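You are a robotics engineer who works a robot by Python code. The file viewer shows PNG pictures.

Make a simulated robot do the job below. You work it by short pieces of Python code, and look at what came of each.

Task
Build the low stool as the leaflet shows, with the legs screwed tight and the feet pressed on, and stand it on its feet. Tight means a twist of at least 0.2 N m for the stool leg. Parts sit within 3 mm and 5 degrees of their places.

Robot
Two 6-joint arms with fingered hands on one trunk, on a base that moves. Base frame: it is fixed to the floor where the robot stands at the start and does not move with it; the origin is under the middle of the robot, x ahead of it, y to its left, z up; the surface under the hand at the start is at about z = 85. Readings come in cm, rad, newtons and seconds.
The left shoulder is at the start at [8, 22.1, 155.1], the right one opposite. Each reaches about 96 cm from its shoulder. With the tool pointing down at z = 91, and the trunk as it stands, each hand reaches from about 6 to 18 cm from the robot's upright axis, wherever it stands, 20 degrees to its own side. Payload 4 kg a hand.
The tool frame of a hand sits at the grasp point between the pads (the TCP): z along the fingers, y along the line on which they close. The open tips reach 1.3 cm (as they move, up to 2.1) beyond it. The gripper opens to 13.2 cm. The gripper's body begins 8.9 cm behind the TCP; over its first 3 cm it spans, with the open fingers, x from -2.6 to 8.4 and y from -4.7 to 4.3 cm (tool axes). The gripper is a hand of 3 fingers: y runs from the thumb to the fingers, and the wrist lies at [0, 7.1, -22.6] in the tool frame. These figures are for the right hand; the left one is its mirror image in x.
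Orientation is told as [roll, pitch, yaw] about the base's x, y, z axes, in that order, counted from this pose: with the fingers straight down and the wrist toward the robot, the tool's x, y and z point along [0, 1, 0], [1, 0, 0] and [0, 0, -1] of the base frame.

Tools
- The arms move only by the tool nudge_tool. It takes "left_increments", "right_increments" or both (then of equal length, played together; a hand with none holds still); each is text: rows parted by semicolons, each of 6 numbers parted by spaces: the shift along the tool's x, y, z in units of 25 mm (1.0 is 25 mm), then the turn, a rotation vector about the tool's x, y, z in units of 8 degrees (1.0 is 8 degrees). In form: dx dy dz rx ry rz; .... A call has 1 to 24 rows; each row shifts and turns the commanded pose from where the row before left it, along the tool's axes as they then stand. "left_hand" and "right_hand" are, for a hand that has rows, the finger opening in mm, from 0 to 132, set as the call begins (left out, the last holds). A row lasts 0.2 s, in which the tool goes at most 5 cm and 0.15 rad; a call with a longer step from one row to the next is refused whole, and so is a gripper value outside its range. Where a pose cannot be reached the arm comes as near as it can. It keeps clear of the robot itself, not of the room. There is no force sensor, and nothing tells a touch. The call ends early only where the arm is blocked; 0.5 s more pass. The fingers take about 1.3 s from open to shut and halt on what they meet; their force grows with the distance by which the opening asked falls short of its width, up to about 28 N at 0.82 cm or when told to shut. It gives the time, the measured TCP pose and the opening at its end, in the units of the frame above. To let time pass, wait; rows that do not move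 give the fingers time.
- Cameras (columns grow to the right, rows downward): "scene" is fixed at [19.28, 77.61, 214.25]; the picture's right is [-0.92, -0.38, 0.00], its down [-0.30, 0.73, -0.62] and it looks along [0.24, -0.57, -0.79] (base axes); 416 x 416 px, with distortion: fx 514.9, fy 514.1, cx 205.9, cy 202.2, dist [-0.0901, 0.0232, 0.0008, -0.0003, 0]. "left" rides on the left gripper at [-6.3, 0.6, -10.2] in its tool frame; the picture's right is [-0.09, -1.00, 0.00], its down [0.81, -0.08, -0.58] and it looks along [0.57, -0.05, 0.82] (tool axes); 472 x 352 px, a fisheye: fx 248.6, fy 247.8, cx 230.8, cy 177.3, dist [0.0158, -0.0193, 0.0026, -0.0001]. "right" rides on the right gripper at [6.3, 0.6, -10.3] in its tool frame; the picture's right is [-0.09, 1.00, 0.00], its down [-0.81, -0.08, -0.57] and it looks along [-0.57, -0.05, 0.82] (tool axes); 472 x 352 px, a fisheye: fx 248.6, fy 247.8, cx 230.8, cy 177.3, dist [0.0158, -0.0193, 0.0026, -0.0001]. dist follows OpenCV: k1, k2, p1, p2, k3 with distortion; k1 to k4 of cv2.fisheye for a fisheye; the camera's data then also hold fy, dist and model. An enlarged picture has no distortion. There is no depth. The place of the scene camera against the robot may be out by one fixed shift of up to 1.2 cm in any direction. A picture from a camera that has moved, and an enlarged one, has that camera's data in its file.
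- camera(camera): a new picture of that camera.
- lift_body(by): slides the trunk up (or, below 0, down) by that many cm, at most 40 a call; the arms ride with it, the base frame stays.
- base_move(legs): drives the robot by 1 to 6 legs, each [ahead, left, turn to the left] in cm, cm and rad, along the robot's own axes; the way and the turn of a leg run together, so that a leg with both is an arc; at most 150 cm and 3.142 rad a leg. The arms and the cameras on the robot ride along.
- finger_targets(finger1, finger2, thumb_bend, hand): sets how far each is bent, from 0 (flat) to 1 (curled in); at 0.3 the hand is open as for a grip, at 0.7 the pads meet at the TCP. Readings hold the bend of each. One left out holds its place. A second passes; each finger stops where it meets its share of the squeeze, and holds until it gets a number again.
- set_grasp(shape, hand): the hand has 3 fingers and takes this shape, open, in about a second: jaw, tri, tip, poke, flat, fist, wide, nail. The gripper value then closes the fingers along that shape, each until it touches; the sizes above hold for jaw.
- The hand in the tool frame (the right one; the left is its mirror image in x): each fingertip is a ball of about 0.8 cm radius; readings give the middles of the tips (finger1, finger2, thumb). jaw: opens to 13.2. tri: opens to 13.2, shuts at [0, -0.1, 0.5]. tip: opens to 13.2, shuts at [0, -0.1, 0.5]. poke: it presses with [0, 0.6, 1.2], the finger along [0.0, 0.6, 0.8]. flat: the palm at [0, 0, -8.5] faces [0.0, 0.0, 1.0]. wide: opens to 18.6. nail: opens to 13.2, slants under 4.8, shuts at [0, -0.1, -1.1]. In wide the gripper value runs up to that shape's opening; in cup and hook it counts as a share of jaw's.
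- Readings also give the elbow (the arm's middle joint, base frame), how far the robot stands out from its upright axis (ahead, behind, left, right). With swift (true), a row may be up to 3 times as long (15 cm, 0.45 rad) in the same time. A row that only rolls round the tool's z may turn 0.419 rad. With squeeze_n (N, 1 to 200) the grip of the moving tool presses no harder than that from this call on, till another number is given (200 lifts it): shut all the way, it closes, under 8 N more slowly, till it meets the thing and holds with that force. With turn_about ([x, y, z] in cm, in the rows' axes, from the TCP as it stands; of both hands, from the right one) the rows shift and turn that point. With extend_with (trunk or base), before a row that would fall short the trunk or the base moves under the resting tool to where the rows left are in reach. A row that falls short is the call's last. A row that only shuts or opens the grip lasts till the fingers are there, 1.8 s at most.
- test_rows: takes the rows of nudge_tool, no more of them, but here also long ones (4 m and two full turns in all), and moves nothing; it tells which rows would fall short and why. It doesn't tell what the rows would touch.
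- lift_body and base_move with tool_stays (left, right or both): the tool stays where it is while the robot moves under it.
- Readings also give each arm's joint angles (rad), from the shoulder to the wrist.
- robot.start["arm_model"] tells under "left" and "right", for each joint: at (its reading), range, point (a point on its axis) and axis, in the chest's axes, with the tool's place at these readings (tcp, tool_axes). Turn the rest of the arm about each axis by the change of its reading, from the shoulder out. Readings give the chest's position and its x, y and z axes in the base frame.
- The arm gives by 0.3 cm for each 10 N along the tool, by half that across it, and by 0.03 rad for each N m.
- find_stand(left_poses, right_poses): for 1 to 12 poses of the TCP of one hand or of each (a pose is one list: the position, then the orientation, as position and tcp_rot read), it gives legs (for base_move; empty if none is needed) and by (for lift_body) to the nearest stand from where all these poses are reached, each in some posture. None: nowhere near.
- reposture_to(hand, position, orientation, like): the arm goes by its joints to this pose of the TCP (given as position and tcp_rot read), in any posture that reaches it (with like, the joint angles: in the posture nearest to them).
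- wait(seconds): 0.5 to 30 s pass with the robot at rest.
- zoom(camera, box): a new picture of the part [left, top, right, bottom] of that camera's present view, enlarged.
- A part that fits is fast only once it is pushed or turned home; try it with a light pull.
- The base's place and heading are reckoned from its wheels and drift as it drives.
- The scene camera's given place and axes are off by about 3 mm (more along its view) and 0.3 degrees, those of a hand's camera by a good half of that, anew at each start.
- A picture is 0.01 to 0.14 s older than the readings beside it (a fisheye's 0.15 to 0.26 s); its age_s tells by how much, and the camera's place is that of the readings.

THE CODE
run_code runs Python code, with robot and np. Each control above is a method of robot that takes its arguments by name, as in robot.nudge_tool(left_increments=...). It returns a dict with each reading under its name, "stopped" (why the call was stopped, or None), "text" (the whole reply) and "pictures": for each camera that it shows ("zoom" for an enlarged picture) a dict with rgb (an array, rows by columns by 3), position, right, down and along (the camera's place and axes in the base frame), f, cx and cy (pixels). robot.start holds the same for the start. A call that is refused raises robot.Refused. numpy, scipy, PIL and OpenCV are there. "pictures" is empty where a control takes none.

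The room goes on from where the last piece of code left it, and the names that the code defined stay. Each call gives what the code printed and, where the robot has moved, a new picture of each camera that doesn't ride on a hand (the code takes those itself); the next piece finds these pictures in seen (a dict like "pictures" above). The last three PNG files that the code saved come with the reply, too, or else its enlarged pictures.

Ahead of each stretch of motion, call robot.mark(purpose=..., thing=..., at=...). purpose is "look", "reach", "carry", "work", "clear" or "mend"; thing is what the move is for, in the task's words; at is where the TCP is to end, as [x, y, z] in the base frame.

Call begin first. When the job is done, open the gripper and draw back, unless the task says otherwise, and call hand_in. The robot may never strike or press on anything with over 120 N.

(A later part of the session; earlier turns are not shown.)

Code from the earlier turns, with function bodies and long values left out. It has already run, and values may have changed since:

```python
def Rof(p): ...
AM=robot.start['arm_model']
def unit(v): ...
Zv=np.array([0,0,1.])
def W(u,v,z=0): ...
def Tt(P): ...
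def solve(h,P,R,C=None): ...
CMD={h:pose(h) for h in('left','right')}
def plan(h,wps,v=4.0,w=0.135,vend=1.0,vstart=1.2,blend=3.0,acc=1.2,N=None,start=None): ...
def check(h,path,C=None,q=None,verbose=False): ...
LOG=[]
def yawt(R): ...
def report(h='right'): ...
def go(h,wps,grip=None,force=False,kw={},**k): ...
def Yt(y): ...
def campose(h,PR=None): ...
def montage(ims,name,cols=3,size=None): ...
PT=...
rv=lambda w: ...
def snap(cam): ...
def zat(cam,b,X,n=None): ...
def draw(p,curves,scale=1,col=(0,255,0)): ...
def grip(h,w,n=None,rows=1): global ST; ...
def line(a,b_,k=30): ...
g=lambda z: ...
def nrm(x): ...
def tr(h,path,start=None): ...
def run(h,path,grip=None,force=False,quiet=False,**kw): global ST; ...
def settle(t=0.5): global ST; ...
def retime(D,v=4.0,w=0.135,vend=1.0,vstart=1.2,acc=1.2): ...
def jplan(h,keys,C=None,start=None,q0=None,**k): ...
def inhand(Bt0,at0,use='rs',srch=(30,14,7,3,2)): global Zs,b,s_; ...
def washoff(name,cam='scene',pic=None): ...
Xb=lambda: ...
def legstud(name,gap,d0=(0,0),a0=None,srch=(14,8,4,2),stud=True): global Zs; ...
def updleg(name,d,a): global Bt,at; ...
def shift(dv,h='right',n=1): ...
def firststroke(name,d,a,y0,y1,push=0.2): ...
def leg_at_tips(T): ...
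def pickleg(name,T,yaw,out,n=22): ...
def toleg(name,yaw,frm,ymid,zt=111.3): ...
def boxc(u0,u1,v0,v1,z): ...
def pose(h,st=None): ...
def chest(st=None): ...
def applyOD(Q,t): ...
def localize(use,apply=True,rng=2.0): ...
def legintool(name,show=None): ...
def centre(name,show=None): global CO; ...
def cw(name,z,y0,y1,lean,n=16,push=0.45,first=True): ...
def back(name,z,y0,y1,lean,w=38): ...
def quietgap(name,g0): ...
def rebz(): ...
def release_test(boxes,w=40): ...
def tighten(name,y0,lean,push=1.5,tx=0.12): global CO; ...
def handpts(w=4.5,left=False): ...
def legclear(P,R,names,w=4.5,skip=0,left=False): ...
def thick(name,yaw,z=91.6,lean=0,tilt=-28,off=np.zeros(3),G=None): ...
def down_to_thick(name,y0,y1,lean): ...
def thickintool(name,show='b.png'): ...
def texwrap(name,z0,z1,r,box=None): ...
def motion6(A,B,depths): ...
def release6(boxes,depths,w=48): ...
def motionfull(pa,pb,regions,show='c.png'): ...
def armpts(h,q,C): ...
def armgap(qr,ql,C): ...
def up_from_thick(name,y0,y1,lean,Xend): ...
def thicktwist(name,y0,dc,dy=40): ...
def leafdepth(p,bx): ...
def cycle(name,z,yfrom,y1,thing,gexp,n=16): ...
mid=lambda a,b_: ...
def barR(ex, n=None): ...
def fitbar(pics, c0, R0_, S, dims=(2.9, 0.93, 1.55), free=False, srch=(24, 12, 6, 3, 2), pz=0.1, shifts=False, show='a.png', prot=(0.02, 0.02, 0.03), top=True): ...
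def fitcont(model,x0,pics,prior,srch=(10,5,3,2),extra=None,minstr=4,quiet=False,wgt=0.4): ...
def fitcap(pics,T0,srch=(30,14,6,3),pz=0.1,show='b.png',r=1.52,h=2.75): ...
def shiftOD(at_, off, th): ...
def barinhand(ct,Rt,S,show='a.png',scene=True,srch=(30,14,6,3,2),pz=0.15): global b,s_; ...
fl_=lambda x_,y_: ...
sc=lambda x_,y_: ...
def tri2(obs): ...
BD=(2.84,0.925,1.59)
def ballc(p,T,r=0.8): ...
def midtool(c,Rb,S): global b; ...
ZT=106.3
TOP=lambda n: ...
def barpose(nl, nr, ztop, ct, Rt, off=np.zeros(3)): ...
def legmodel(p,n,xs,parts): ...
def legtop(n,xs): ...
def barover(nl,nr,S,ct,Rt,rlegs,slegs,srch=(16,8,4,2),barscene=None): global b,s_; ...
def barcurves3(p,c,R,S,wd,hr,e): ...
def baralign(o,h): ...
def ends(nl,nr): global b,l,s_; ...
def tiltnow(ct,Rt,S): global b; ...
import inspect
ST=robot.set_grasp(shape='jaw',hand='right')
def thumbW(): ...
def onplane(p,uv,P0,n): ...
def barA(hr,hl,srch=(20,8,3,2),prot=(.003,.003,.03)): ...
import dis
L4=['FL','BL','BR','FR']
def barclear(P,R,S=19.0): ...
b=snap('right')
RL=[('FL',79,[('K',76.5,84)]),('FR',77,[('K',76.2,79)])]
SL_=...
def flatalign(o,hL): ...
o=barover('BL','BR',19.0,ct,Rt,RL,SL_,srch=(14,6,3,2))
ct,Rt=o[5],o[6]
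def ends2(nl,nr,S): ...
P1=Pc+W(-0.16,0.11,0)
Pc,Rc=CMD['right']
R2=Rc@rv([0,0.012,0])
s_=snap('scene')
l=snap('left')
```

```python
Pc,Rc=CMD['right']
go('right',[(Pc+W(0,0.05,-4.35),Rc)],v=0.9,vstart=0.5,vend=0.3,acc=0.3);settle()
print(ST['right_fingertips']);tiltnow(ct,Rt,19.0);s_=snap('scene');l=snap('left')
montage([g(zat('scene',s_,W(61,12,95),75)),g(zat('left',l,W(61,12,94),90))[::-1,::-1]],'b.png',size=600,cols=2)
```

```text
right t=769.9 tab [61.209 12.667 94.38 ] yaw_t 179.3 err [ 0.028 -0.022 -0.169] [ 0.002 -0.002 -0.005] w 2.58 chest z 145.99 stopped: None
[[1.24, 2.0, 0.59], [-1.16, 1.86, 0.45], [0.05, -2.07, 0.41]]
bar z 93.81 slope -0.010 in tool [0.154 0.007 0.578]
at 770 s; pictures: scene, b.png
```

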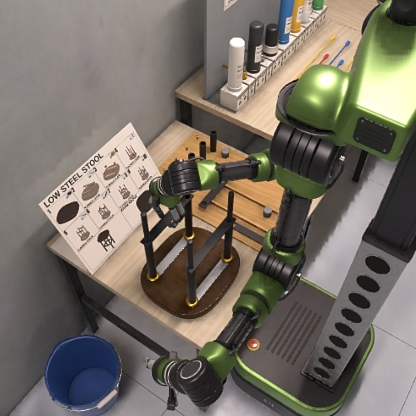

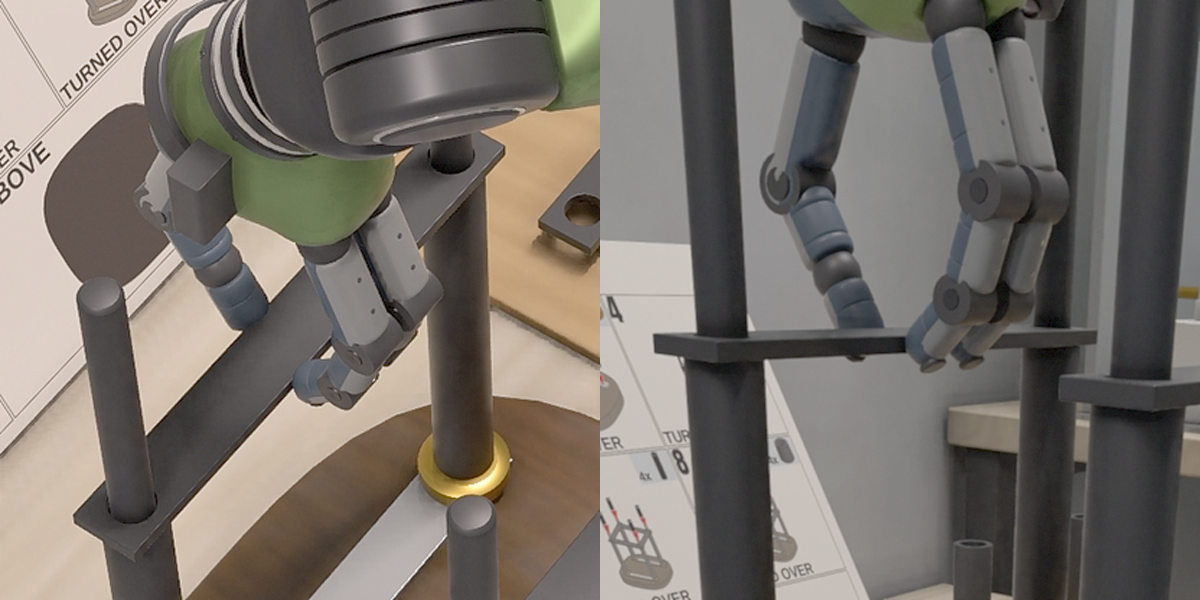

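```python
Pc,Rc=CMD['right']
cB=(PT['Bl']+PT['Br'])/2;RB=barR(unit((PT['Br']-PT['Bl'])*[1,1,0]))
Ph=np.r_[cB[:2],77.5]
wps=[(Pc+W(0,0.2,14.5),Rc),(W(63,-8,110.5),RB),(Ph+W(0,0,18),RB),(Ph,RB)]
path=plan('right',wps,v=4.0,vstart=1.0,vend=0.8,blend=4)
cl=[min(legclear(p,r,L4,w=4).values()) for p,r in path];print(cl,check('right',path)[:2])
for nm in[('FL','BL'),('FR','BR')]:
    for zz in(108.5,95):
        R_=barR(unit((PT[nm[1]]-PT[nm[0]])*[1,1,0]));print(nm,zz,round(yawt(R_),1),[solve('right',np.r_[mid(*nm)[:2],zz],R_@rv([a,0,0]))[1].round(2) for a in(-0.25,0,0.25)])
robot.mark(purpose='clear',thing='long black bar',at=wps[0][0].tolist())
grip('right',40)
```

```text
[0.5, 2.1, 5.4, 6.9, 5.1, 2.4, 2.0, 3.2, 6.3, 9.2, 11.5, 13.7, 15.9, 17.7, 18.1, 17.1, 16.6, 16.6, 16.6, 16.6] (0.218, 0.12)
('FL', 'BL') 108.5 -90.9 [np.float64(0.31), np.float64(0.34), np.float64(0.39)]
('FL', 'BL') 95 -90.9 [np.float64(0.39), np.float64(0.46), np.float64(0.6)]
('FR', 'BR') 108.5 -91.0 [np.float64(0.07), np.float64(0.24), np.float64(0.41)]
('FR', 'BR') 95 -91.0 [np.float64(0.42), np.float64(0.58), np.float64(0.67)]
right t=771.6 tab [61.23  12.712 94.41 ] yaw_t -13.8 err [ 0.049  0.024 -0.139] [-0.003  0.029  2.907] w 3.9 chest z 145.99 stopped: None
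[[1.29, 2.69, 0.47], [-1.27, 2.79, 0.46], [0.01, -2.87, 0.47]] [0.58, 0.58, 0.58]
at 772 s; pictures: scene
```

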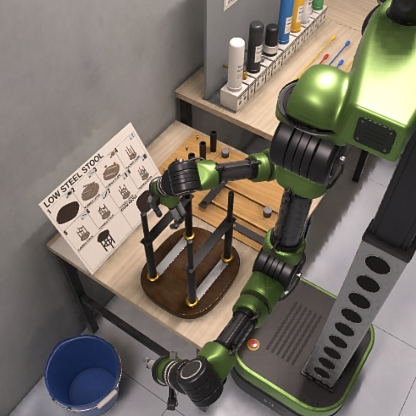

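```python
print(ST['right_tcp_rot'],ST['right_joint angles'],LOG[-1][2]['right_tcp_rot'],LOG[-1][2]['right_joint angles']);print(ST['text'][:900]);report()
```

```text
[0.008, 0.003, 2.913] [-0.976, 0.429, 0.0, 1.354, -0.583, -1.384, -2.171] [0.01, 0.002, 2.913] [-0.974, 0.428, 0.0, 1.356, -0.581, -1.386, -2.171]
clock: 771.6
left_position: [43.28, 36.68, 90.36]
left_tcp_rot: [0.488, 0.0, -2.875]
left_width: 13.17
left_shape: jaw
left_bend: [0.3, 0.3, 0.3]
left_fingertips: [[-1.16, 7.47, 0.44], [1.24, 7.43, 0.49], [0.04, -7.55, 0.33]]
left_joint angles: [1.6, -0.007, 0.0, 1.745, 0.838, -1.721, 2.351]
left_elbow: [27.08, 11.42, 108.65]
right_position: [62.67, -0.43, 94.41]
right_tcp_rot: [0.008, 0.003, 2.913]
right_width: 3.9
right_shape: jaw
right_bend: [0.58, 0.58, 0.58]
right_fingertips: [[1.29, 2.69, 0.47], [-1.27, 2.79, 0.46], [0.01, -2.87, 0.47]]
right_joint angles: [-0.976, 0.429, 0.0, 1.354, -0.583, -1.384, -2.171]
right_elbow: [30.6, -22.02, 113.39]
right joints allow a turn about the tool's z of: [1.222, -0.698]
trunk travel left (down, up): [-71.3, 12.7]
robot x, y, heading: [13.86, -12.06, -0.221]
stands out: [52.0, 29.0, 66.2, 31.8]
chest position: [13.92, -11.86, 145.99]
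chest axes: 
right t=771.6 tab [61.23  12.712 94.41 ] yaw_t -13.8 err [ 0.049  0.024 -0.139] [-0.003  0.029  2.907] w 3.9 chest z 145.99 stopped: None
at 772 s; pictures: none, as the robot has not moved
```

```python
RBb=RB.copy();RB=np.array([[0,1,0],[1,0,0],[0,0,-1.]]);report()
import types,builtins
def gnames(co):
    s={i.argval for i in dis.get_instructions(co) if i.opname=='LOAD_GLOBAL'}
    for c_ in co.co_consts:
        if isinstance(c_,types.CodeType): s|=gnames(c_)
    return s
used={}
for k_,f_ in list(globals().items()):
    if isinstance(f_,types.FunctionType) and f_.__globals__ is globals():
        for n_ in gnames(f_.__code__):
            v_=globals().get(n_)
            if n_ in globals() and not callable(v_) and not isinstance(v_,types.ModuleType): used.setdefault(n_,[]).append(k_)
print({k_:v_[:4] for k_,v_ in used.items()})
```

```text
right t=771.6 tab [61.23  12.712 94.41 ] yaw_t 179.3 err [ 0.049  0.024 -0.139] [ 0.004 -0.003 -0.005] w 3.9 chest z 145.99 stopped: None
{'robot': ['zoom', 'run', 'shots', 'snap'], 'RB': ['Rrpy', 'rpyR'], 'AM': ['fk', 'ik', 'margin', 'yawrange'], 'IDX': ['ik', 'margin'], 'OD': ['chest', 'pose', 'applyOD'], 'ST': ['chest', 'pose', 'check', 'report'], 'pairs': ['resid'], 'SC': ['sS'], 'RT': ['W', 'Tt'], 'ZC': ['tp'], 'TH': ['Ct', 'barcurves3'], 'CMD': ['plan', 'report', 'run', 'lift'], 'LOG': ['run'], 'MNT': ['campose', 'bundle'], 'VIEWS': ['addview', 'bundle'], 'OBS': ['addobs', 'bundle'], 'MNT0': ['bundle'], 'PT': ['bundle', 'marks', 'cw', 'carry_washer'], 'CAMS': ['calS'], 'U': ['top', 'circ', 'fitcircle_pts', 'nrm'], 'V': ['top', 'fitcircle_pts', 'nrm', 'wcurves'], 'b': ['look', 'pick_washer', 'next_washer', 'fittop'], 's_': ['look', 'seatcheck', 'seatfit', 'inhand'], 'l': ['look', 'offs', 'gap', 'hgauge'], 'Zs':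 ['M', 'lift_check', 'offs', 'next_washer'], 'B0': ['model'], 'pics': ['model'], 'Zv': ['model', 'cw', 'nrm', 'upright'], 'STUD': ['marks', 'carry_washer'], 'CO': ['cw', 'centre', 'back', 'down_to_thick'], 'GT': ['cw', 'spinpath', 'legintool', 'longstroke'], 'WH': ['wcurves', 'carry_washer', 'put_washer', 'fit_leg_on'], 'WD': ['wcurves', 'fit_leg_on', 'sepfit', 'gap'], 'P': ['pick_washer', 'lift_check', 'carry_washer'], 'R': ['lift_check', 'carry_washer'], 'ct_': ['carry_washer'], 'nt_': ['carry_washer'], 'c': ['next_washer'], 'TT': ['thumb_pose'], 'LD': ['legcurves', 'visible', 'gap', 'legintool'], 'at': ['legpose', 'updleg'], 'Bt': ['legpose', 'Xb', 'updleg'], 'BIAS': ['Xg'], 'SEAT0': ['seatset'], 'SEATX': ['seatfit'], 'G2': ['pickleg', 'toleg'], 'WO': ['legstud'], 'LEGS': ['localize', 'legmodel', 'legtop'], 'GK': ['thick', 'down_to_thick', 'thickintool', 'thicktwist'], 'YH': ['cycle'], 'LN': ['cycle'], 'BD': ['barinhand', 'midtool', 'barover', 'tiltnow'], 'ZT': ['TOP', 'legmodel'], 'ZS': ['legmodel'], 'L4': ['barclear'], 'Rt': ['barclear', 'ends2'], 'ct': ['barclear', 'ends2']}
at 772 s; pictures: none, as the robot has not moved
```

```python
print([(j['range']) for j in AM['right']['joints']] if 'joints' in AM['right'] else AM['right'])
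for nm in[('FL','BL'),('FR','BR')]:
    for zz in(108.5,95):
        for yw in(269,89):
            q,m=solve('right',np.r_[mid(*nm)[:2],zz],Yt(yw));print(nm,zz,yw,q.round(2),round(m,2))
for yw in(179,-1):
    q,m=solve('right',np.r_[cB[:2],72.7],Yt(yw));print('pickB',yw,q.round(2),round(m,2))
```

```text
{'at': [0.65206, 0.36757, 0.0, 1.09048, -0.44331, -2.00434, -0.72693], 'range': [[-1.8675, 1.8675], [-1.15192, 2.16421], [0.0, 0.0], [0.03491, 2.56563], [-2.86234, 2.86234], [-2.00713, 2.00713], [-3.00197, 3.00197]], 'point': [[7.5, -21.95, 10.41], [7.53, -21.96, 0.05], [10.78, -24.42, -10.43], [21.16, -32.32, -33.53], [29.48, -38.66, -38.5], [47.85, -52.69, -41.05], [43.38, -52.69, -46.43]], 'axis': [[0.003, -0.0008, -1.0], [-0.6068, -0.7948, -0.0012], [0.0, 0.0, 0.0], [-0.6068, -0.7948, -0.0012], [0.7901, -0.6031, -0.1097], [-0.5111, -0.747, 0.4252], [-0.639, -0.0007, -0.7692]], 'slides': [False, False, False, False, False, False, False], 'tcp': [40.89, -52.7, -63.65], 'tool_axes': [[-0.0001, 1.0, -0.0008], [1.0, 0.0001, 0.005], [0.005, -0.0008, -1.0]]}
('FL', 'BL') 108.5 269 [-1.    0.58  0.    1.54  0.35 -1.5   2.67] 0.33
('FL', 'BL') 108.5 89 [-1.12  0.98  0.    0.83 -0.42 -2.01 -0.67] -0.52
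('FL', 'BL') 95 269 [-1.    0.48  0.    1.29  0.38 -1.18  2.54] 0.46
('FL', 'BL') 95 89 [-1.11  1.19  0.    0.03 -0.28 -1.78 -0.41] -0.04
('FR', 'BR') 108.5 269 [-0.74  0.24  0.    2.08  0.5  -1.77  2.57] 0.24
('FR', 'BR') 108.5 89 [-1.02  0.55  0.    1.72 -0.95 -2.01 -1.34] -0.9
('FR', 'BR') 95 269 [-0.75  0.08  0.    1.85  0.49 -1.43  2.39] 0.58
('FR', 'BR') 95 89 [-0.97  0.37  0.    1.5  -0.56 -2.01 -0.91] -0.49
pickB 179 [-0.34  0.02  0.    1.26 -0.37 -0.65 -2.57] 0.44
pickB -1 [-0.24  0.52  0.    0.53  0.17 -1.73  0.22] 0.28
at 772 s; pictures: none, as the robot has not moved
```

```python
Pc,Rc=CMD['right']
RBb=barR(unit((PT['Bl']-PT['Br'])*[1,1,0]));print(yawt(RBb))
for z in(100,95,90,85,80): print(z,[solve('right',W(65,-19.3,z),Yt(y))[1].round(2) for y in(150,120,90,60,30,-1)])
k1=(Pc+W(0,0.2,14.5),Rc)
p1=plan('right',[k1],v=3.5,vstart=1.0,vend=3.0)
q1=check('right',p1)[2]
p2=jplan('right',[(W(64,-6,110),Yt(160)),(W(66,-19,92),Yt(95)),(Ph+Zv*4,Yt(20)),(Ph,RBb)],start=k1,q0=q1)
path=p1+p2
print(len(path),check('right',path)[:2],[min(legclear(p,r,L4,w=4).values()) for p,r in path])
print([ (Tt(p).round(0).tolist(),round(yawt(r)),round(np.degrees(np.arccos(-r[2,2])))) for p,r in p2])
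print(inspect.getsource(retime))
```

```text
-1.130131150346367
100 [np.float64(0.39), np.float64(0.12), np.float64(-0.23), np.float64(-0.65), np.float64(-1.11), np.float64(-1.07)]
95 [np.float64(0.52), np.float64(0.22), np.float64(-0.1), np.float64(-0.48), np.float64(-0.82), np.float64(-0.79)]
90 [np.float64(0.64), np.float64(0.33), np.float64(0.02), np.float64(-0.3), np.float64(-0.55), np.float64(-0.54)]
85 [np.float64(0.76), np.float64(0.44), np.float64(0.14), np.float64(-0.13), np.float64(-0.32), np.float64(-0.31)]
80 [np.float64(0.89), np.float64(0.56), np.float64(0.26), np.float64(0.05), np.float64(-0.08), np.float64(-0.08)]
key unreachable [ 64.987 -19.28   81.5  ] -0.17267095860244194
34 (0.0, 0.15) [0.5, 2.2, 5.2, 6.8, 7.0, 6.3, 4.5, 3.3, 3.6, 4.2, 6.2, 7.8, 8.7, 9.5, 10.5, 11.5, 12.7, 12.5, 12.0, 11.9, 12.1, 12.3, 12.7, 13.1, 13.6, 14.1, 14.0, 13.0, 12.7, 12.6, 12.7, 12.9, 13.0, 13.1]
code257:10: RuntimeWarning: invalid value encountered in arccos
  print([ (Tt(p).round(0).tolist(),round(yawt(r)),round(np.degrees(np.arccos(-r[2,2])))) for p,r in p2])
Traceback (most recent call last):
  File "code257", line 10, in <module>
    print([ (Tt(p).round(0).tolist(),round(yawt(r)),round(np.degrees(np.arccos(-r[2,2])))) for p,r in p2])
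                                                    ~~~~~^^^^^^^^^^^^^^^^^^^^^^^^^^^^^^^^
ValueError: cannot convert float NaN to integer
at 772 s; pictures: none, as the robot has not moved
```

```python
for z in(108,100,95,90,85,80,77,73): print(z,[float(solve('right',W(65,-19.3,z),Yt(y))[1].round(2)) for y in(30,-1,-20,-40,-60,-75,-91)], [float(solve('right',W(56,-19.3,z),Yt(y))[1].round(2)) for y in(-1,-20,-40,-60,-75,-91)])
for y in(179,): 
    print([ (yw,float(check('right',[(W(65,-19.3,z),Yt(yw))],q=np.array([-0.34,0.02,0,1.26,-0.37,-0.65,-2.57]))[0])) for z in(80,) for yw in(179,190,200,210)])
```

```text
108 [-1.39, -1.33, -0.99, -0.68, -0.4, -0.21, -0.03] [-1.33, -1.04, -0.74, -0.46, -0.26, -0.07]
100 [-1.11, -1.07, -0.77, -0.48, -0.21, -0.02, 0.14] [-1.23, -0.86, -0.54, -0.25, -0.04, 0.13]
95 [-0.82, -0.79, -0.58, -0.33, -0.08, 0.08, 0.25] [-0.93, -0.66, -0.38, -0.11, 0.07, 0.25]
90 [-0.55, -0.54, -0.39, -0.18, 0.04, 0.19, 0.36] [-0.65, -0.46, -0.22, 0.02, 0.18, 0.36]
85 [-0.32, -0.31, -0.19, -0.02, 0.15, 0.3, 0.47] [-0.41, -0.26, -0.06, 0.14, 0.29, 0.47]
80 [-0.08, -0.08, 0.0, 0.12, 0.28, 0.42, 0.58] [-0.19, -0.08, 0.07, 0.25, 0.41, 0.59]
77 [0.05, 0.05, 0.11, 0.21, 0.36, 0.49, 0.66] [-0.07, 0.02, 0.15, 0.32, 0.47, 0.65]
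73 [0.25, 0.25, 0.28, 0.35, 0.48, 0.6, 0.76] [0.08, 0.15, 0.27, 0.43, 0.57, 0.75]
[(179, 0.327), (190, 0.027), (200, -0.272), (210, -0.56)]
at 772 s; pictures: none, as the robot has not moved
```

```python
Ph=np.r_[cB[:2],76.3]
p2=jplan('right',[(W(64,-7,110),Yt(165)),(W(65.5,-19,90),Yt(105)),(Ph+Zv*3.5,Yt(50)),(Ph,RBb)],start=k1,q0=q1)
path=p1+p2
def tiltdeg(r): return np.degrees(np.arccos(np.clip(-r[2,2],-1,1)))
def obsclear(P,R,w=4,names=('s1','s2','s3','s4')):
    hp_=handpts(w);Xw=P+hp_[:,:3]@R.T;o=99
    for n in names:
        dz=np.maximum(0,Xw[:,2]-PT[n][2]-0.2);dh=np.maximum(np.linalg.norm(Xw[:,:2]-PT[n][:2],axis=1)-1.2,0);o=min(o,(np.hypot(dz,dh)-hp_[:,3]).min())
    return round(float(o),1)
print(len(path),check('right',path)[:2],min(min(legclear(p,r,L4,w=4).values()) for p,r in path[1:]),min(obsclear(p,r) for p,r in path))
print([ (Tt(p).round(0).tolist(),round(yawt(r)),round(tiltdeg(r))) for p,r in p2])
print(tr('right',path[:24]))
```

```text
34 (0.004, 0.14) 2.2 5.8
[([62.0, 11.0, 110.0], 179, 0), ([63.0, 9.0, 110.0], 178, 1), ([63.0, 5.0, 111.0], 176, 2), ([64.0, 1.0, 112.0], 173, 2), ([64.0, -3.0, 111.0], 169, 2), ([64.0, -7.0, 110.0], 165, 0), ([64.0, -10.0, 108.0], 159, 2), ([64.0, -11.0, 105.0], 152, 3), ([64.0, -13.0, 103.0], 144, 4), ([65.0, -14.0, 100.0], 137, 4), ([65.0, -15.0, 98.0], 129, 4), ([65.0, -17.0, 95.0], 121, 3), ([65.0, -18.0, 93.0], 114, 2), ([65.0, -19.0, 90.0], 106, 0), ([66.0, -19.0, 88.0], 99, 1), ([66.0, -20.0, 86.0], 91, 1), ([66.0, -19.0, 85.0], 83, 1), ([65.0, -19.0, 83.0], 76, 1), ([65.0, -19.0, 82.0], 68, 1), ([65.0, -19.0, 81.0], 60, 1), ([65.0, -19.0, 80.0], 53, 0), ([65.0, -19.0, 79.0], 45, 0), ([65.0, -20.0, 79.0], 38, 1), ([65.0, -20.0, 78.0], 30, 1), ([65.0, -20.0, 77.0], 22, 1), ([65.0, -20.0, 77.0], 15, 1), ([65.0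, -19.0, 77.0], 7, 1), ([65.0, -19.0, 76.0], 2, 0), ([65.0, -19.0, 76.0], -1, 0)]
(True, 'every row is in reach')
at 772 s; pictures: scene
```

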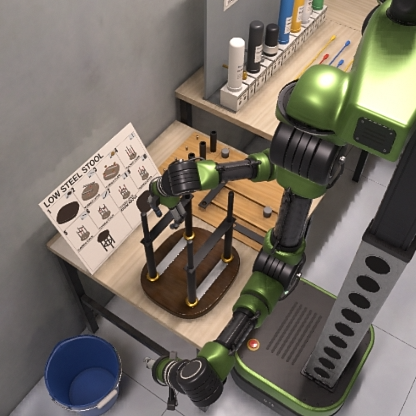

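```python
p2=jplan('right',[(W(64,-7,110),Yt(165)),(W(65.5,-19,88),Yt(108)),(Ph+Zv*2.0,Yt(50)),(Ph,RBb)],start=k1,q0=q1)
path=p1+p2;print(len(path),check('right',path)[:2],min(min(legclear(p,r,L4,w=4).values()) for p,r in path[1:]),min(obsclear(p,r) for p,r in path))
run('right',path[:11],quiet=True)
robot.mark(purpose='reach',thing='short black bar',at=(Ph-Zv*3.6).tolist())
run('right',path[11:]);settle()
b=snap('right');s_=snap('scene');l=snap('left')
pics=[zat('right',b,PT['Br']),zat('right',b,cB,120),zat('scene',s_,cB,60)]
cB2,RB2,_=fitbar(pics,cB-Zv*0.05,RBb,15.05,dims=BD,srch=(30,14,6,3,2),prot=(.003,.003,.02),pz=0.1,shifts=True,show='a.png')
P,R=pose('right')
montage([g(b),g(zat('scene',s_,P+R@np.array([5,0,-9]),70)),g(zat('left',l,P+R@np.array([5,0,-9]),60))[::-1,::-1]],'b.png',size=520)
```

```text
34 (0.054, 0.15) 2.2 5.8
right t=779.5 tab [ 64.98  -19.361  76.21 ] yaw_t -1.1 err [-0.007 -0.082 -0.09 ] [-0.001  0.002  0.   ] w 3.97 chest z 146.1 stopped: None
fit {0: (122, 0.33), 1: (102, 0.12), 2: (226, 0.52)}
bar [ 64.986 -19.652  72.283] x [-0.005  1.     0.   ] n [-0.  0. -1.] dims [2.84  0.925 1.59 ] scene shift [-0.12   0.063 -0.026]
at 780 s; pictures: scene, a.png, b.png
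```

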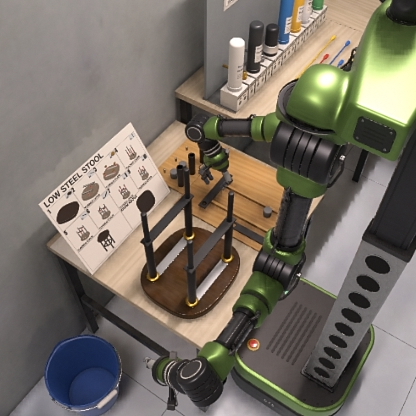

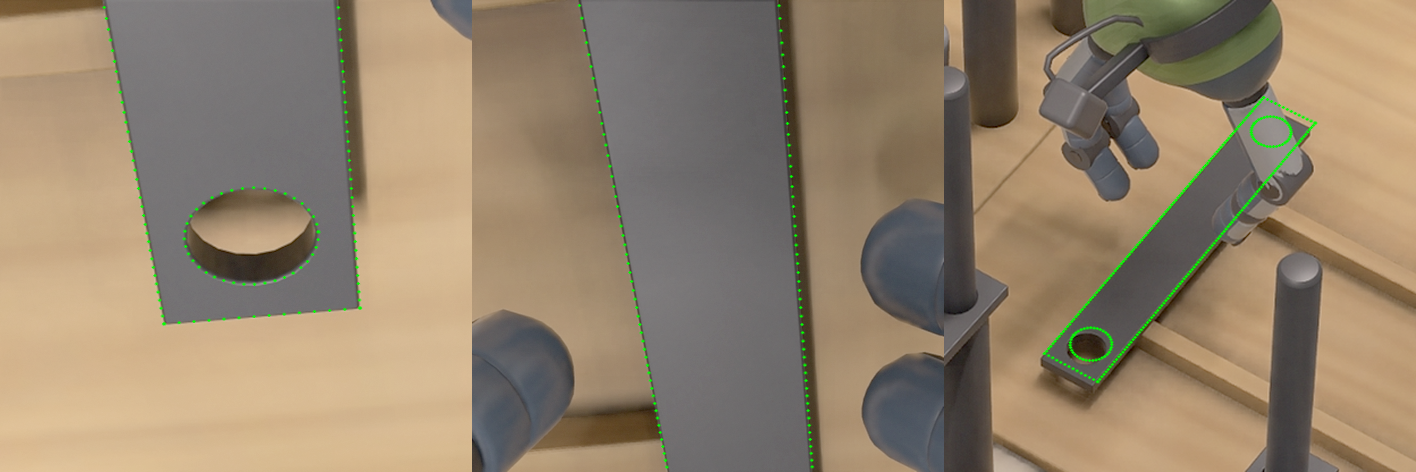

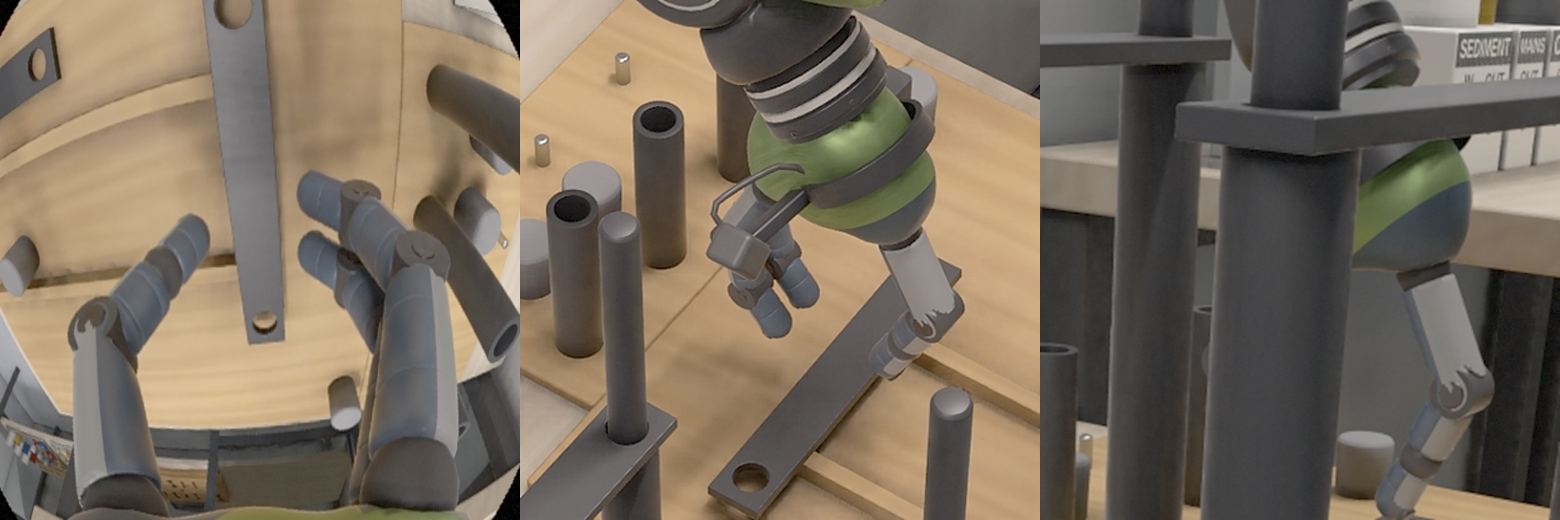

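```python
pics=[zat('right',b,PT['Br']),zat('right',b,cB,120),zat('right',b,PT['Bl']),zat('scene',s_,cB,60)]
cB2,RB2,_=fitbar(pics,cB2+W(0,0.2,0),RB2,15.0,dims=BD,srch=(40,20,10,4,2),prot=(.003,.003,.02),pz=0.15,shifts=True,show='a.png')
P,R=pose('right');cp,Rc_=campose('right')[:2] if False else (b['position'],Rof(b))
def cambox(cp,Rc_,hw,hh,z0,z1):
    cs=[]
    f=lambda x,y,z:cp+Rc_@np.array([x,y,z])
    for z in(z0,z1): cs+=[line(f(-hw,-hh,z),f(hw,-hh,z),8),line(f(-hw,hh,z),f(hw,hh,z),8),line(f(-hw,-hh,z),f(-hw,hh,z),8),line(f(hw,-hh,z),f(hw,hh,z),8)]
    return cs
z_=zat('scene',s_,cp,26)
montage([g(z_),draw(dict(z_,rgb=g(z_)),cambox(cp,Rc_,1.2,1.2,-1.8,0),600/z_['rgb'].shape[0])],'b.png',size=600,cols=2)
```

```text
fit {0: (121, 0.17), 1: (102, 0.19), 2: (62, 0.31), 3: (225, 0.67)}
bar [ 64.946 -19.91   72.036] x [-0.006  1.    -0.001] n [-0.001 -0.001 -1.   ] dims [2.84  0.925 1.59 ] scene shift [ 0.016  0.071 -0.012]
at 780 s; pictures: a.png, b.png
```

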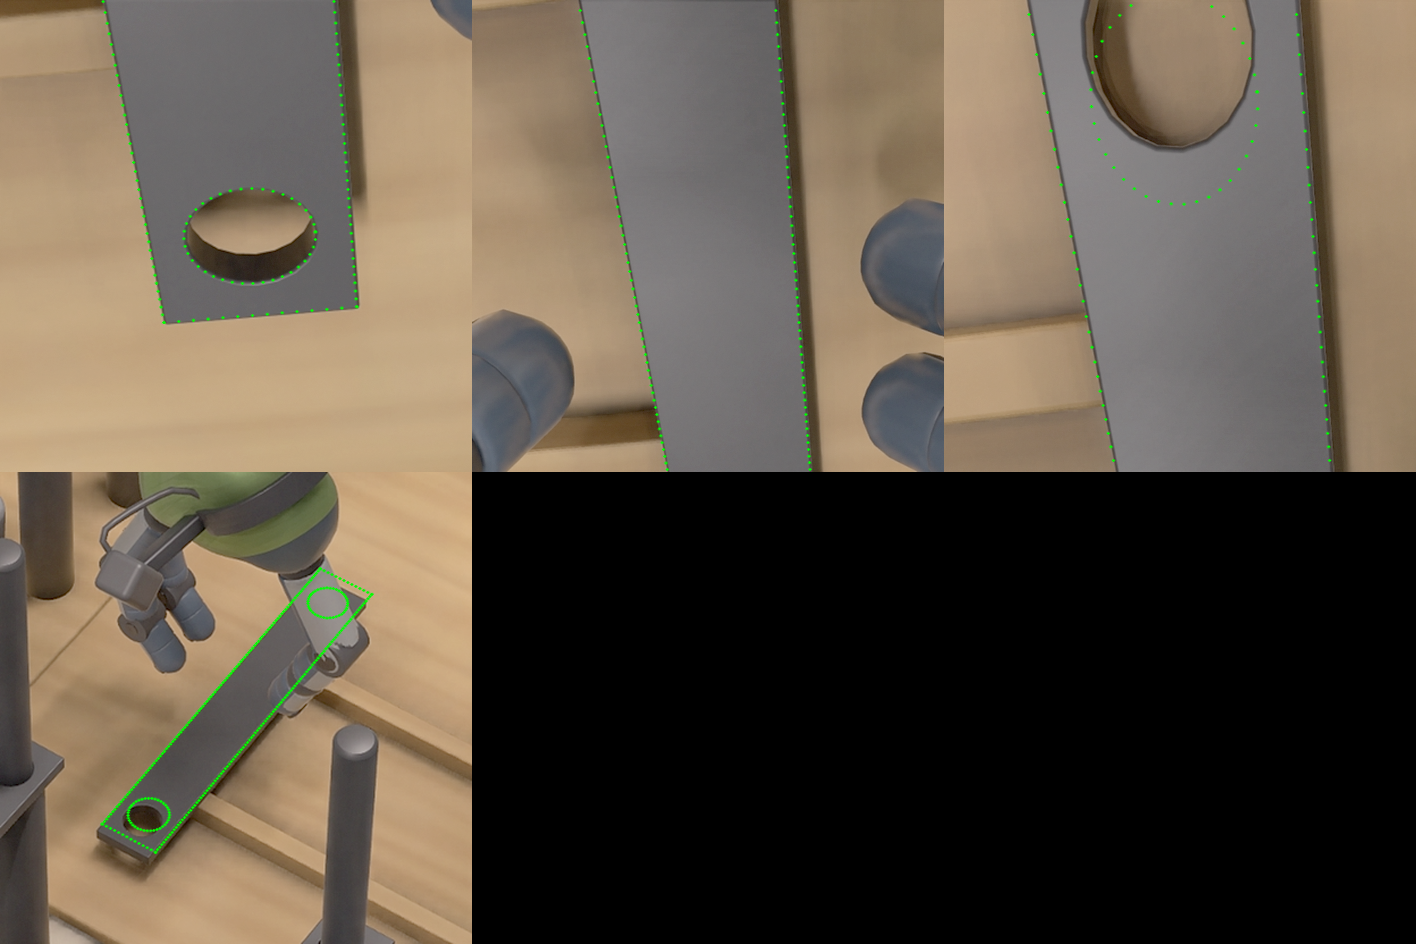

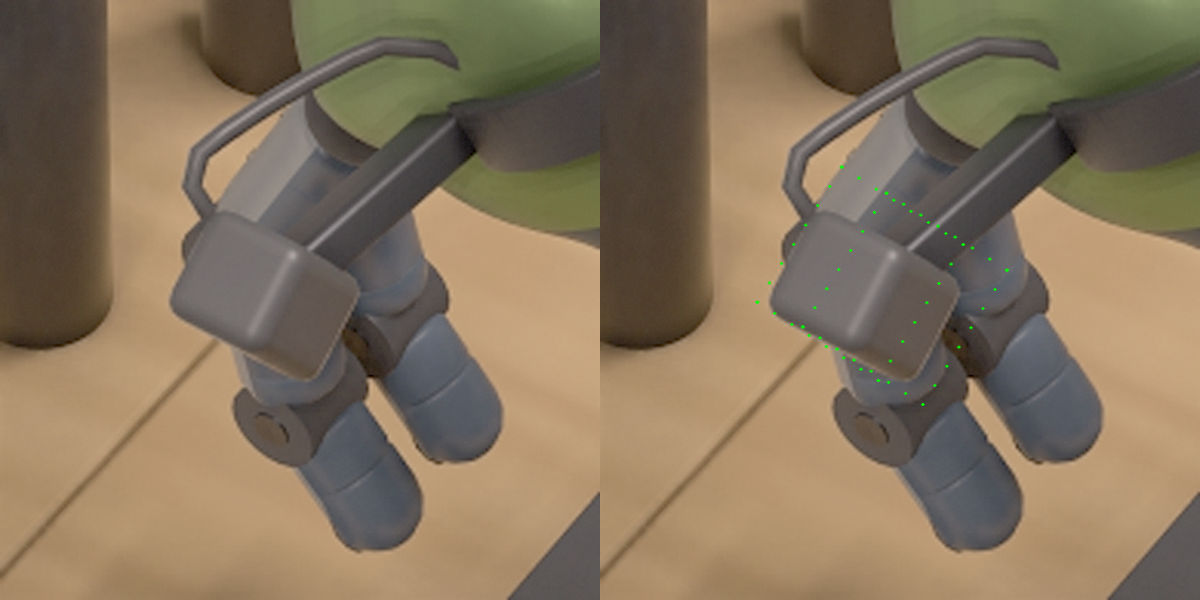

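```python
cB2,RB2,dB=fitbar(pics,W(65.0,-19.4,72.45),RB2,15.0,dims=(2.78,0.92,1.59),free=True,srch=(14,8,4,2),prot=(.003,.003,.02),pz=0.15,shifts=True,show='a.png')
```

```text
fit {0: (114, 0.12), 1: (100, 0.22), 2: (79, 0.19), 3: (251, 0.25)}
bar [ 64.97  -19.457  72.468] x [-0.006  1.    -0.002] n [-0.    -0.002 -1.   ] dims [2.75  0.893 1.597] scene shift [-0.145  0.258 -0.057]
at 780 s; pictures: a.png
```

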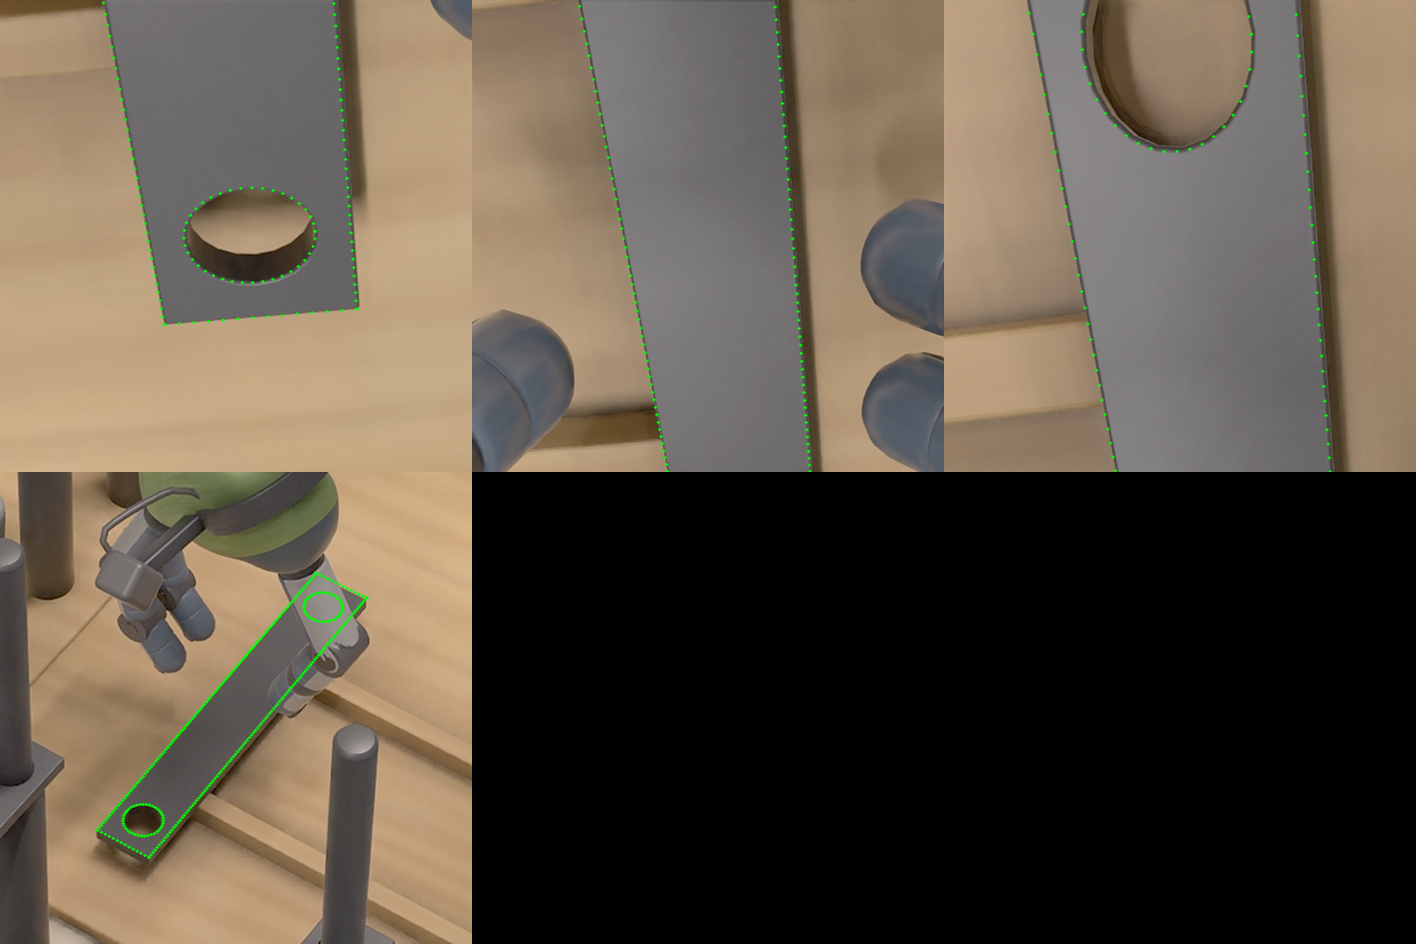

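```python
BDold=BD;BD=(2.755,0.895,1.6)
Rg=barR(unit(RB2[:,0]*[1,1,0]));e_=pose('right')[0]-CMD['right'][0]
Pg=np.r_[cB2[:2],72.6]+Rg[:,1]*0.03
go('right',[(Pg,Rg)],v=1.2,vstart=0.8,vend=0.3,acc=0.3);settle()
def midtool2(c,Rb,S):
    global b
    P,R=pose('right');b=snap('right')
    c2,R2,_=fitbar([zat('right',b,c-Rb[:,0]*S/2),zat('right',b,c,120),zat('right',b,c+Rb[:,0]*4,100)],c,Rb,S,dims=BD,srch=(20,8,3,2),prot=(.003,.003,.02),pz=0.2,show='a.png')
    mt=R.T@(c2+R2[:,2]*0.29-P);print('mid-plane in tool',mt,'yaw off',(R.T@R2)[1,0],ST['right_fingertips']);return mt
mt=midtool2(cB2,RB2,15.0)
```

```text
right t=781.3 tab [ 65.09  -19.583  72.58 ] yaw_t 0.2 err [ 0.09  -0.126 -0.02 ] [-0.001 -0.    -0.002] w 3.97 chest z 146.08 stopped: None
fit {0: (118, 0.24), 1: (83, 0.46), 2: (52, 0.19)}
bar [ 65.077 -19.306  72.625] x [-0.002  1.    -0.001] n [-0.001 -0.001 -1.   ] dims [2.755 0.895 1.6  ] scene shift [0. 0. 0.]
mid-plane in tool [0.292 0.015 0.255] yaw off 0.001376906177874079 [[1.15, 2.83, 0.51], [-1.27, 2.79, 0.46], [0.01, -2.87, 0.47]]
at 782 s; pictures: scene, a.png
```

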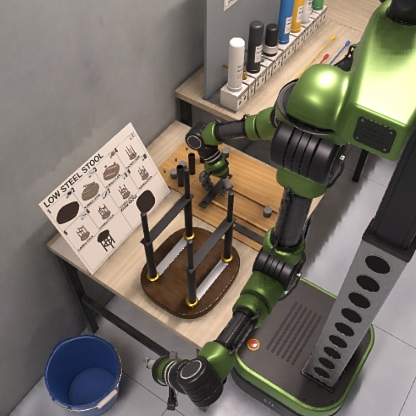

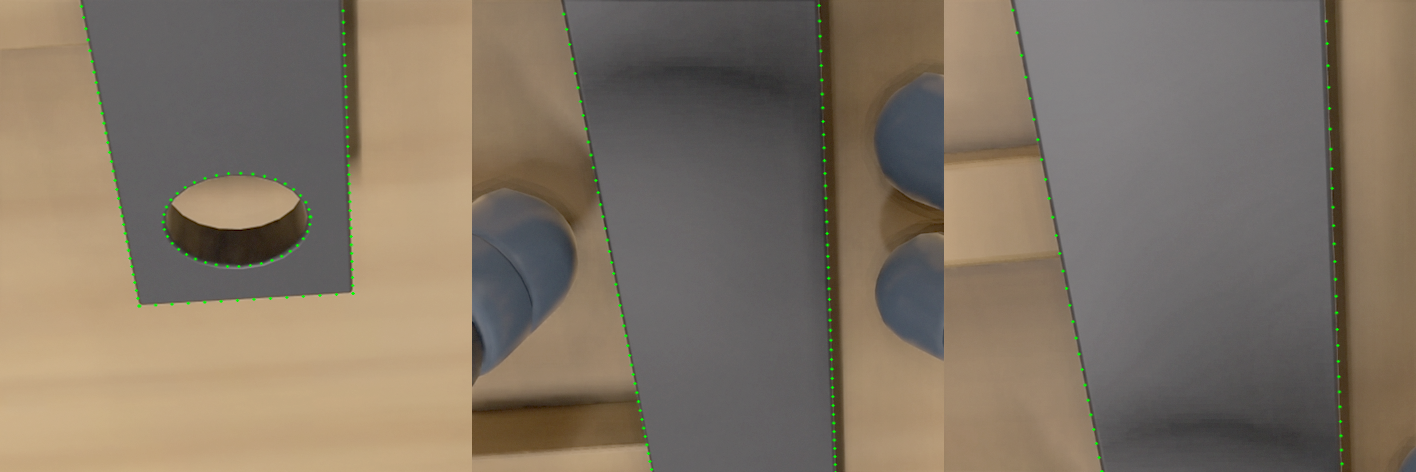

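```python
Pc,Rc=CMD['right']
run('right',[(Pc+W(0,0.1,0.08),Rc)],quiet=True)
grip('right',0,11)
robot.mark(purpose='carry',thing='short black bar',at=np.r_[mid('FL','BL')[:2],95.0].tolist())
Pc,Rc=CMD['right']
go('right',[(Pc+W(0,0,2.2),Rc)],v=0.7,vstart=0.4,vend=0.5,acc=0.3);settle()
print(ST['right_fingertips'],ST['right_bend'])
ct,Rt=barinhand(np.array([0.1,0.05,0.1]),np.eye(3),15.0,srch=(50,30,14,6,3,2))
l=snap('left');P,R=pose('right')
montage([g(zat('right',b,P+R@np.array([0,0,0.5]),170)),g(zat('scene',s_,P,75)),g(zat('left',l,P,60))[::-1,::-1]],'b.png',size=520,cols=3)
```

```text
right t=783.7 tab [ 65.04 -19.45  72.59] yaw_t 0.2 err [ 0.041 -0.093 -0.09 ] [-0.001 -0.    -0.002] w 2.4 chest z 146.08 stopped: None
[[1.23, 2.01, 0.45], [-1.19, 1.99, 0.46], [0.03, -1.97, 0.37]] [0.63, 0.63, 0.63]
right t=785.0 tab [ 65.021 -19.547  74.74 ] yaw_t 0.2 err [ 0.021 -0.19  -0.14 ] [-0.001 -0.    -0.002] w 2.39 chest z 146.08 stopped: None
[[1.23, 2.01, 0.45], [-1.19, 1.99, 0.46], [0.03, -1.97, 0.37]] [0.63, 0.63, 0.63]
fit {0: (112, 0.22), 1: (110, 0.25), 2: (54, 0.11), 3: (279, 0.27)}
bar [ 65.104 -19.322  74.732] x [-0.003  1.    -0.009] n [-0.001 -0.009 -1.   ] dims [2.755 0.895 1.6  ] scene shift [-0.283  0.183 -0.063]
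ct [0.205 0.088 0.018] rot [ 0.001 -0.008  0.   ]
at 785 s; pictures: scene, a.png, b.png
```

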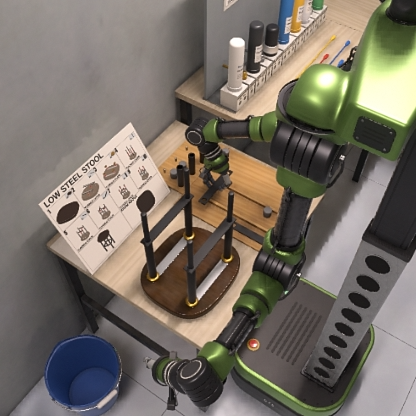

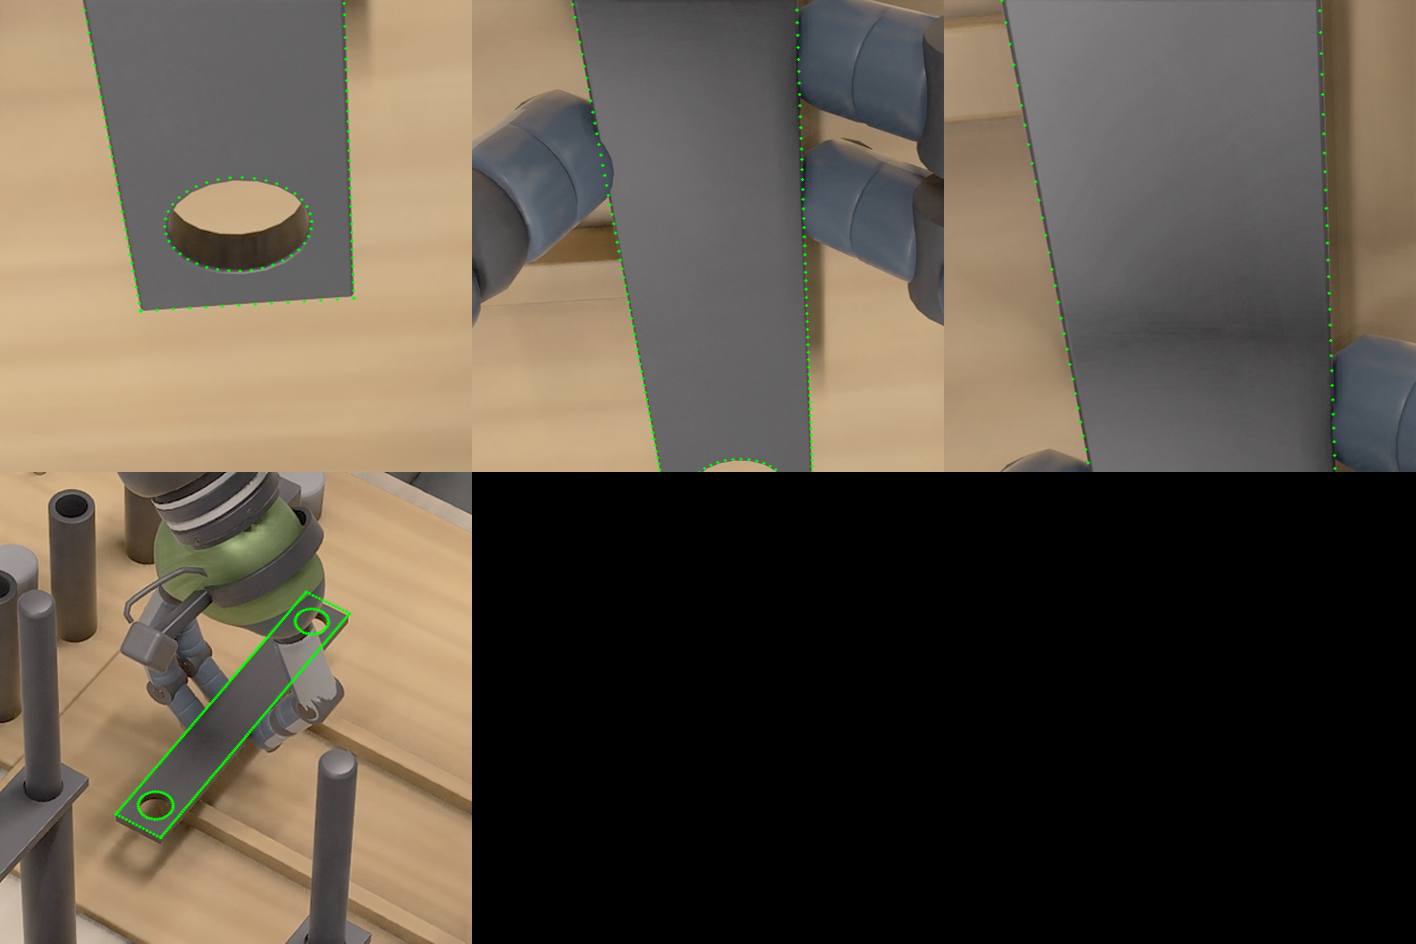

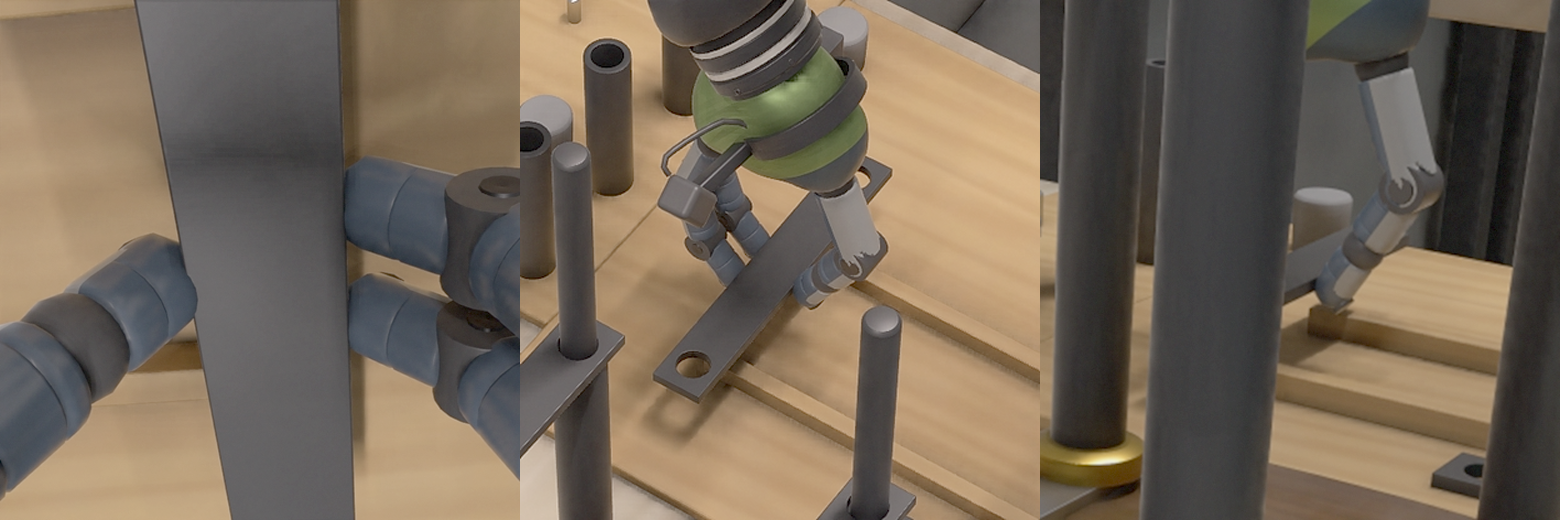

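```python
Rv=barR(unit((PT['BL']-PT['FL'])*[1,1,0]));Pv=np.r_[mid('FL','BL')[:2],ZT+2.0]-Rv@ct
ln=lambda a:rv([a,0,0])
wps=[(W(64.3,-19.4,77.5),Yt(-14)),(W(61,-18,85.5),Yt(-56)@ln(0.03)),(W(57,-14,99),Yt(-86)@ln(0.08)),(W(54,-7,110),Yt(-91)@ln(0.14)),(W(53.6,10,110),Yt(-91)@ln(0.05)),(Pv+W(0,-2,1.0),Rv),(Pv,Rv)]
path=plan('right',wps,v=3.0,w=0.12,vstart=0.7,vend=0.6,acc=0.5,blend=3)
cl=[(min(legclear(p,r,L4,w=2.8).values()),barclear(p,r,15.0),obsclear(p,r),check('right',path[:k+1])[0]) for k,(p,r) in enumerate(path)];print(cl,len(path))
```

```text
[(13.2, 9.0, 5.8, 0.124), (13.3, 9.0, 6.0, 0.1), (13.5, 9.0, 6.3, 0.074), (13.7, 9.0, 6.8, 0.048), (13.9, 9.0, 7.4, 0.028), (14.2, 9.0, 8.2, 0.02), (14.5, 9.0, 9.0, 0.02), (14.8, 9.0, 10.0, 0.02), (15.6, 9.0, 11.2, 0.02), (15.5, 9.0, 12.8, 0.02), (14.7, 9.0, 14.9, 0.02), (14.2, 9.0, 17.3, 0.02), (13.5, 9.0, 19.7, 0.02), (12.8, 9.0, 22.2, 0.02), (11.9, 9.0, 24.7, 0.02), (10.8, 9.0, 27.0, 0.02), (9.9, 9.0, 29.4, 0.02), (9.1, 9.0, 31.8, 0.02), (8.9, 8.5, 34.2, 0.02), (7.7, 6.4, 35.7, 0.02), (6.5, 4.1, 36.5, 0.02), (5.9, 3.2, 37.5, 0.02), (5.1, 2.9, 38.7, 0.02), (5.4, 3.5, 40.1, 0.02), (6.8, 5.7, 41.6, 0.02), (8.5, 7.3, 43.1, 0.02), (7.2, 4.7, 44.7, 0.02), (6.4, 3.0, 46.1, 0.02), (6.1, 2.2, 47.1, 0.02), (5.4, 1.7, 47.6, 0.02), (5.0, 1.3, 48.0, 0.02)] 31
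at 785 s; pictures: none, as the robot has not moved
```

```python
wps[0]=(W(64.3,-19.4,76.8),Yt(-18));wps[1]=(W(61,-18,84),Yt(-58)@ln(0.04))
path=plan('right',wps,v=3.0,w=0.12,vstart=0.7,vend=0.6,acc=0.5,blend=3)
cl=np.array([(min(legclear(p,r,L4,w=2.8).values()),barclear(p,r,15.0),obsclear(p,r)) for k,(p,r) in enumerate(path)]);print(cl.min(0),check('right',path)[:2],len(path))
run('right',path);settle();print(ST['right_fingertips'])
ct,Rt=barinhand(ct,Rt,15.0,srch=(40,20,8,3,2));l=snap('left')
montage([g(b),g(zat('scene',s_,Pv-Zv*6,130)),g(l)],'b.png',size=600,cols=3)
```

```text
[5.  1.3 5.8] (0.069, 0.15) 32
right t=792.9 tab [ 53.33   22.094 108.16 ] yaw_t -91.1 err [-0.099 -0.109 -0.158] [-0.001 -0.004 -0.005] w 2.36 chest z 146.08 stopped: None
[[1.22, 1.96, 0.53], [-1.19, 1.97, 0.52], [-0.04, -2.05, 0.39]]
fit {0: (118, 0.53), 1: (102, 0.26), 2: (53, 0.18), 3: (301, 0.23)}
bar [ 53.444  22.027 108.046] x [ 1.    -0.027 -0.014] n [-0.014  0.009 -1.   ] dims [2.755 0.895 1.6  ] scene shift [-0.132  0.362 -0.069]
ct [0.121 0.042 0.095] rot [ 0.009 -0.018  0.007]
at 793 s; pictures: scene, a.png, b.png
```

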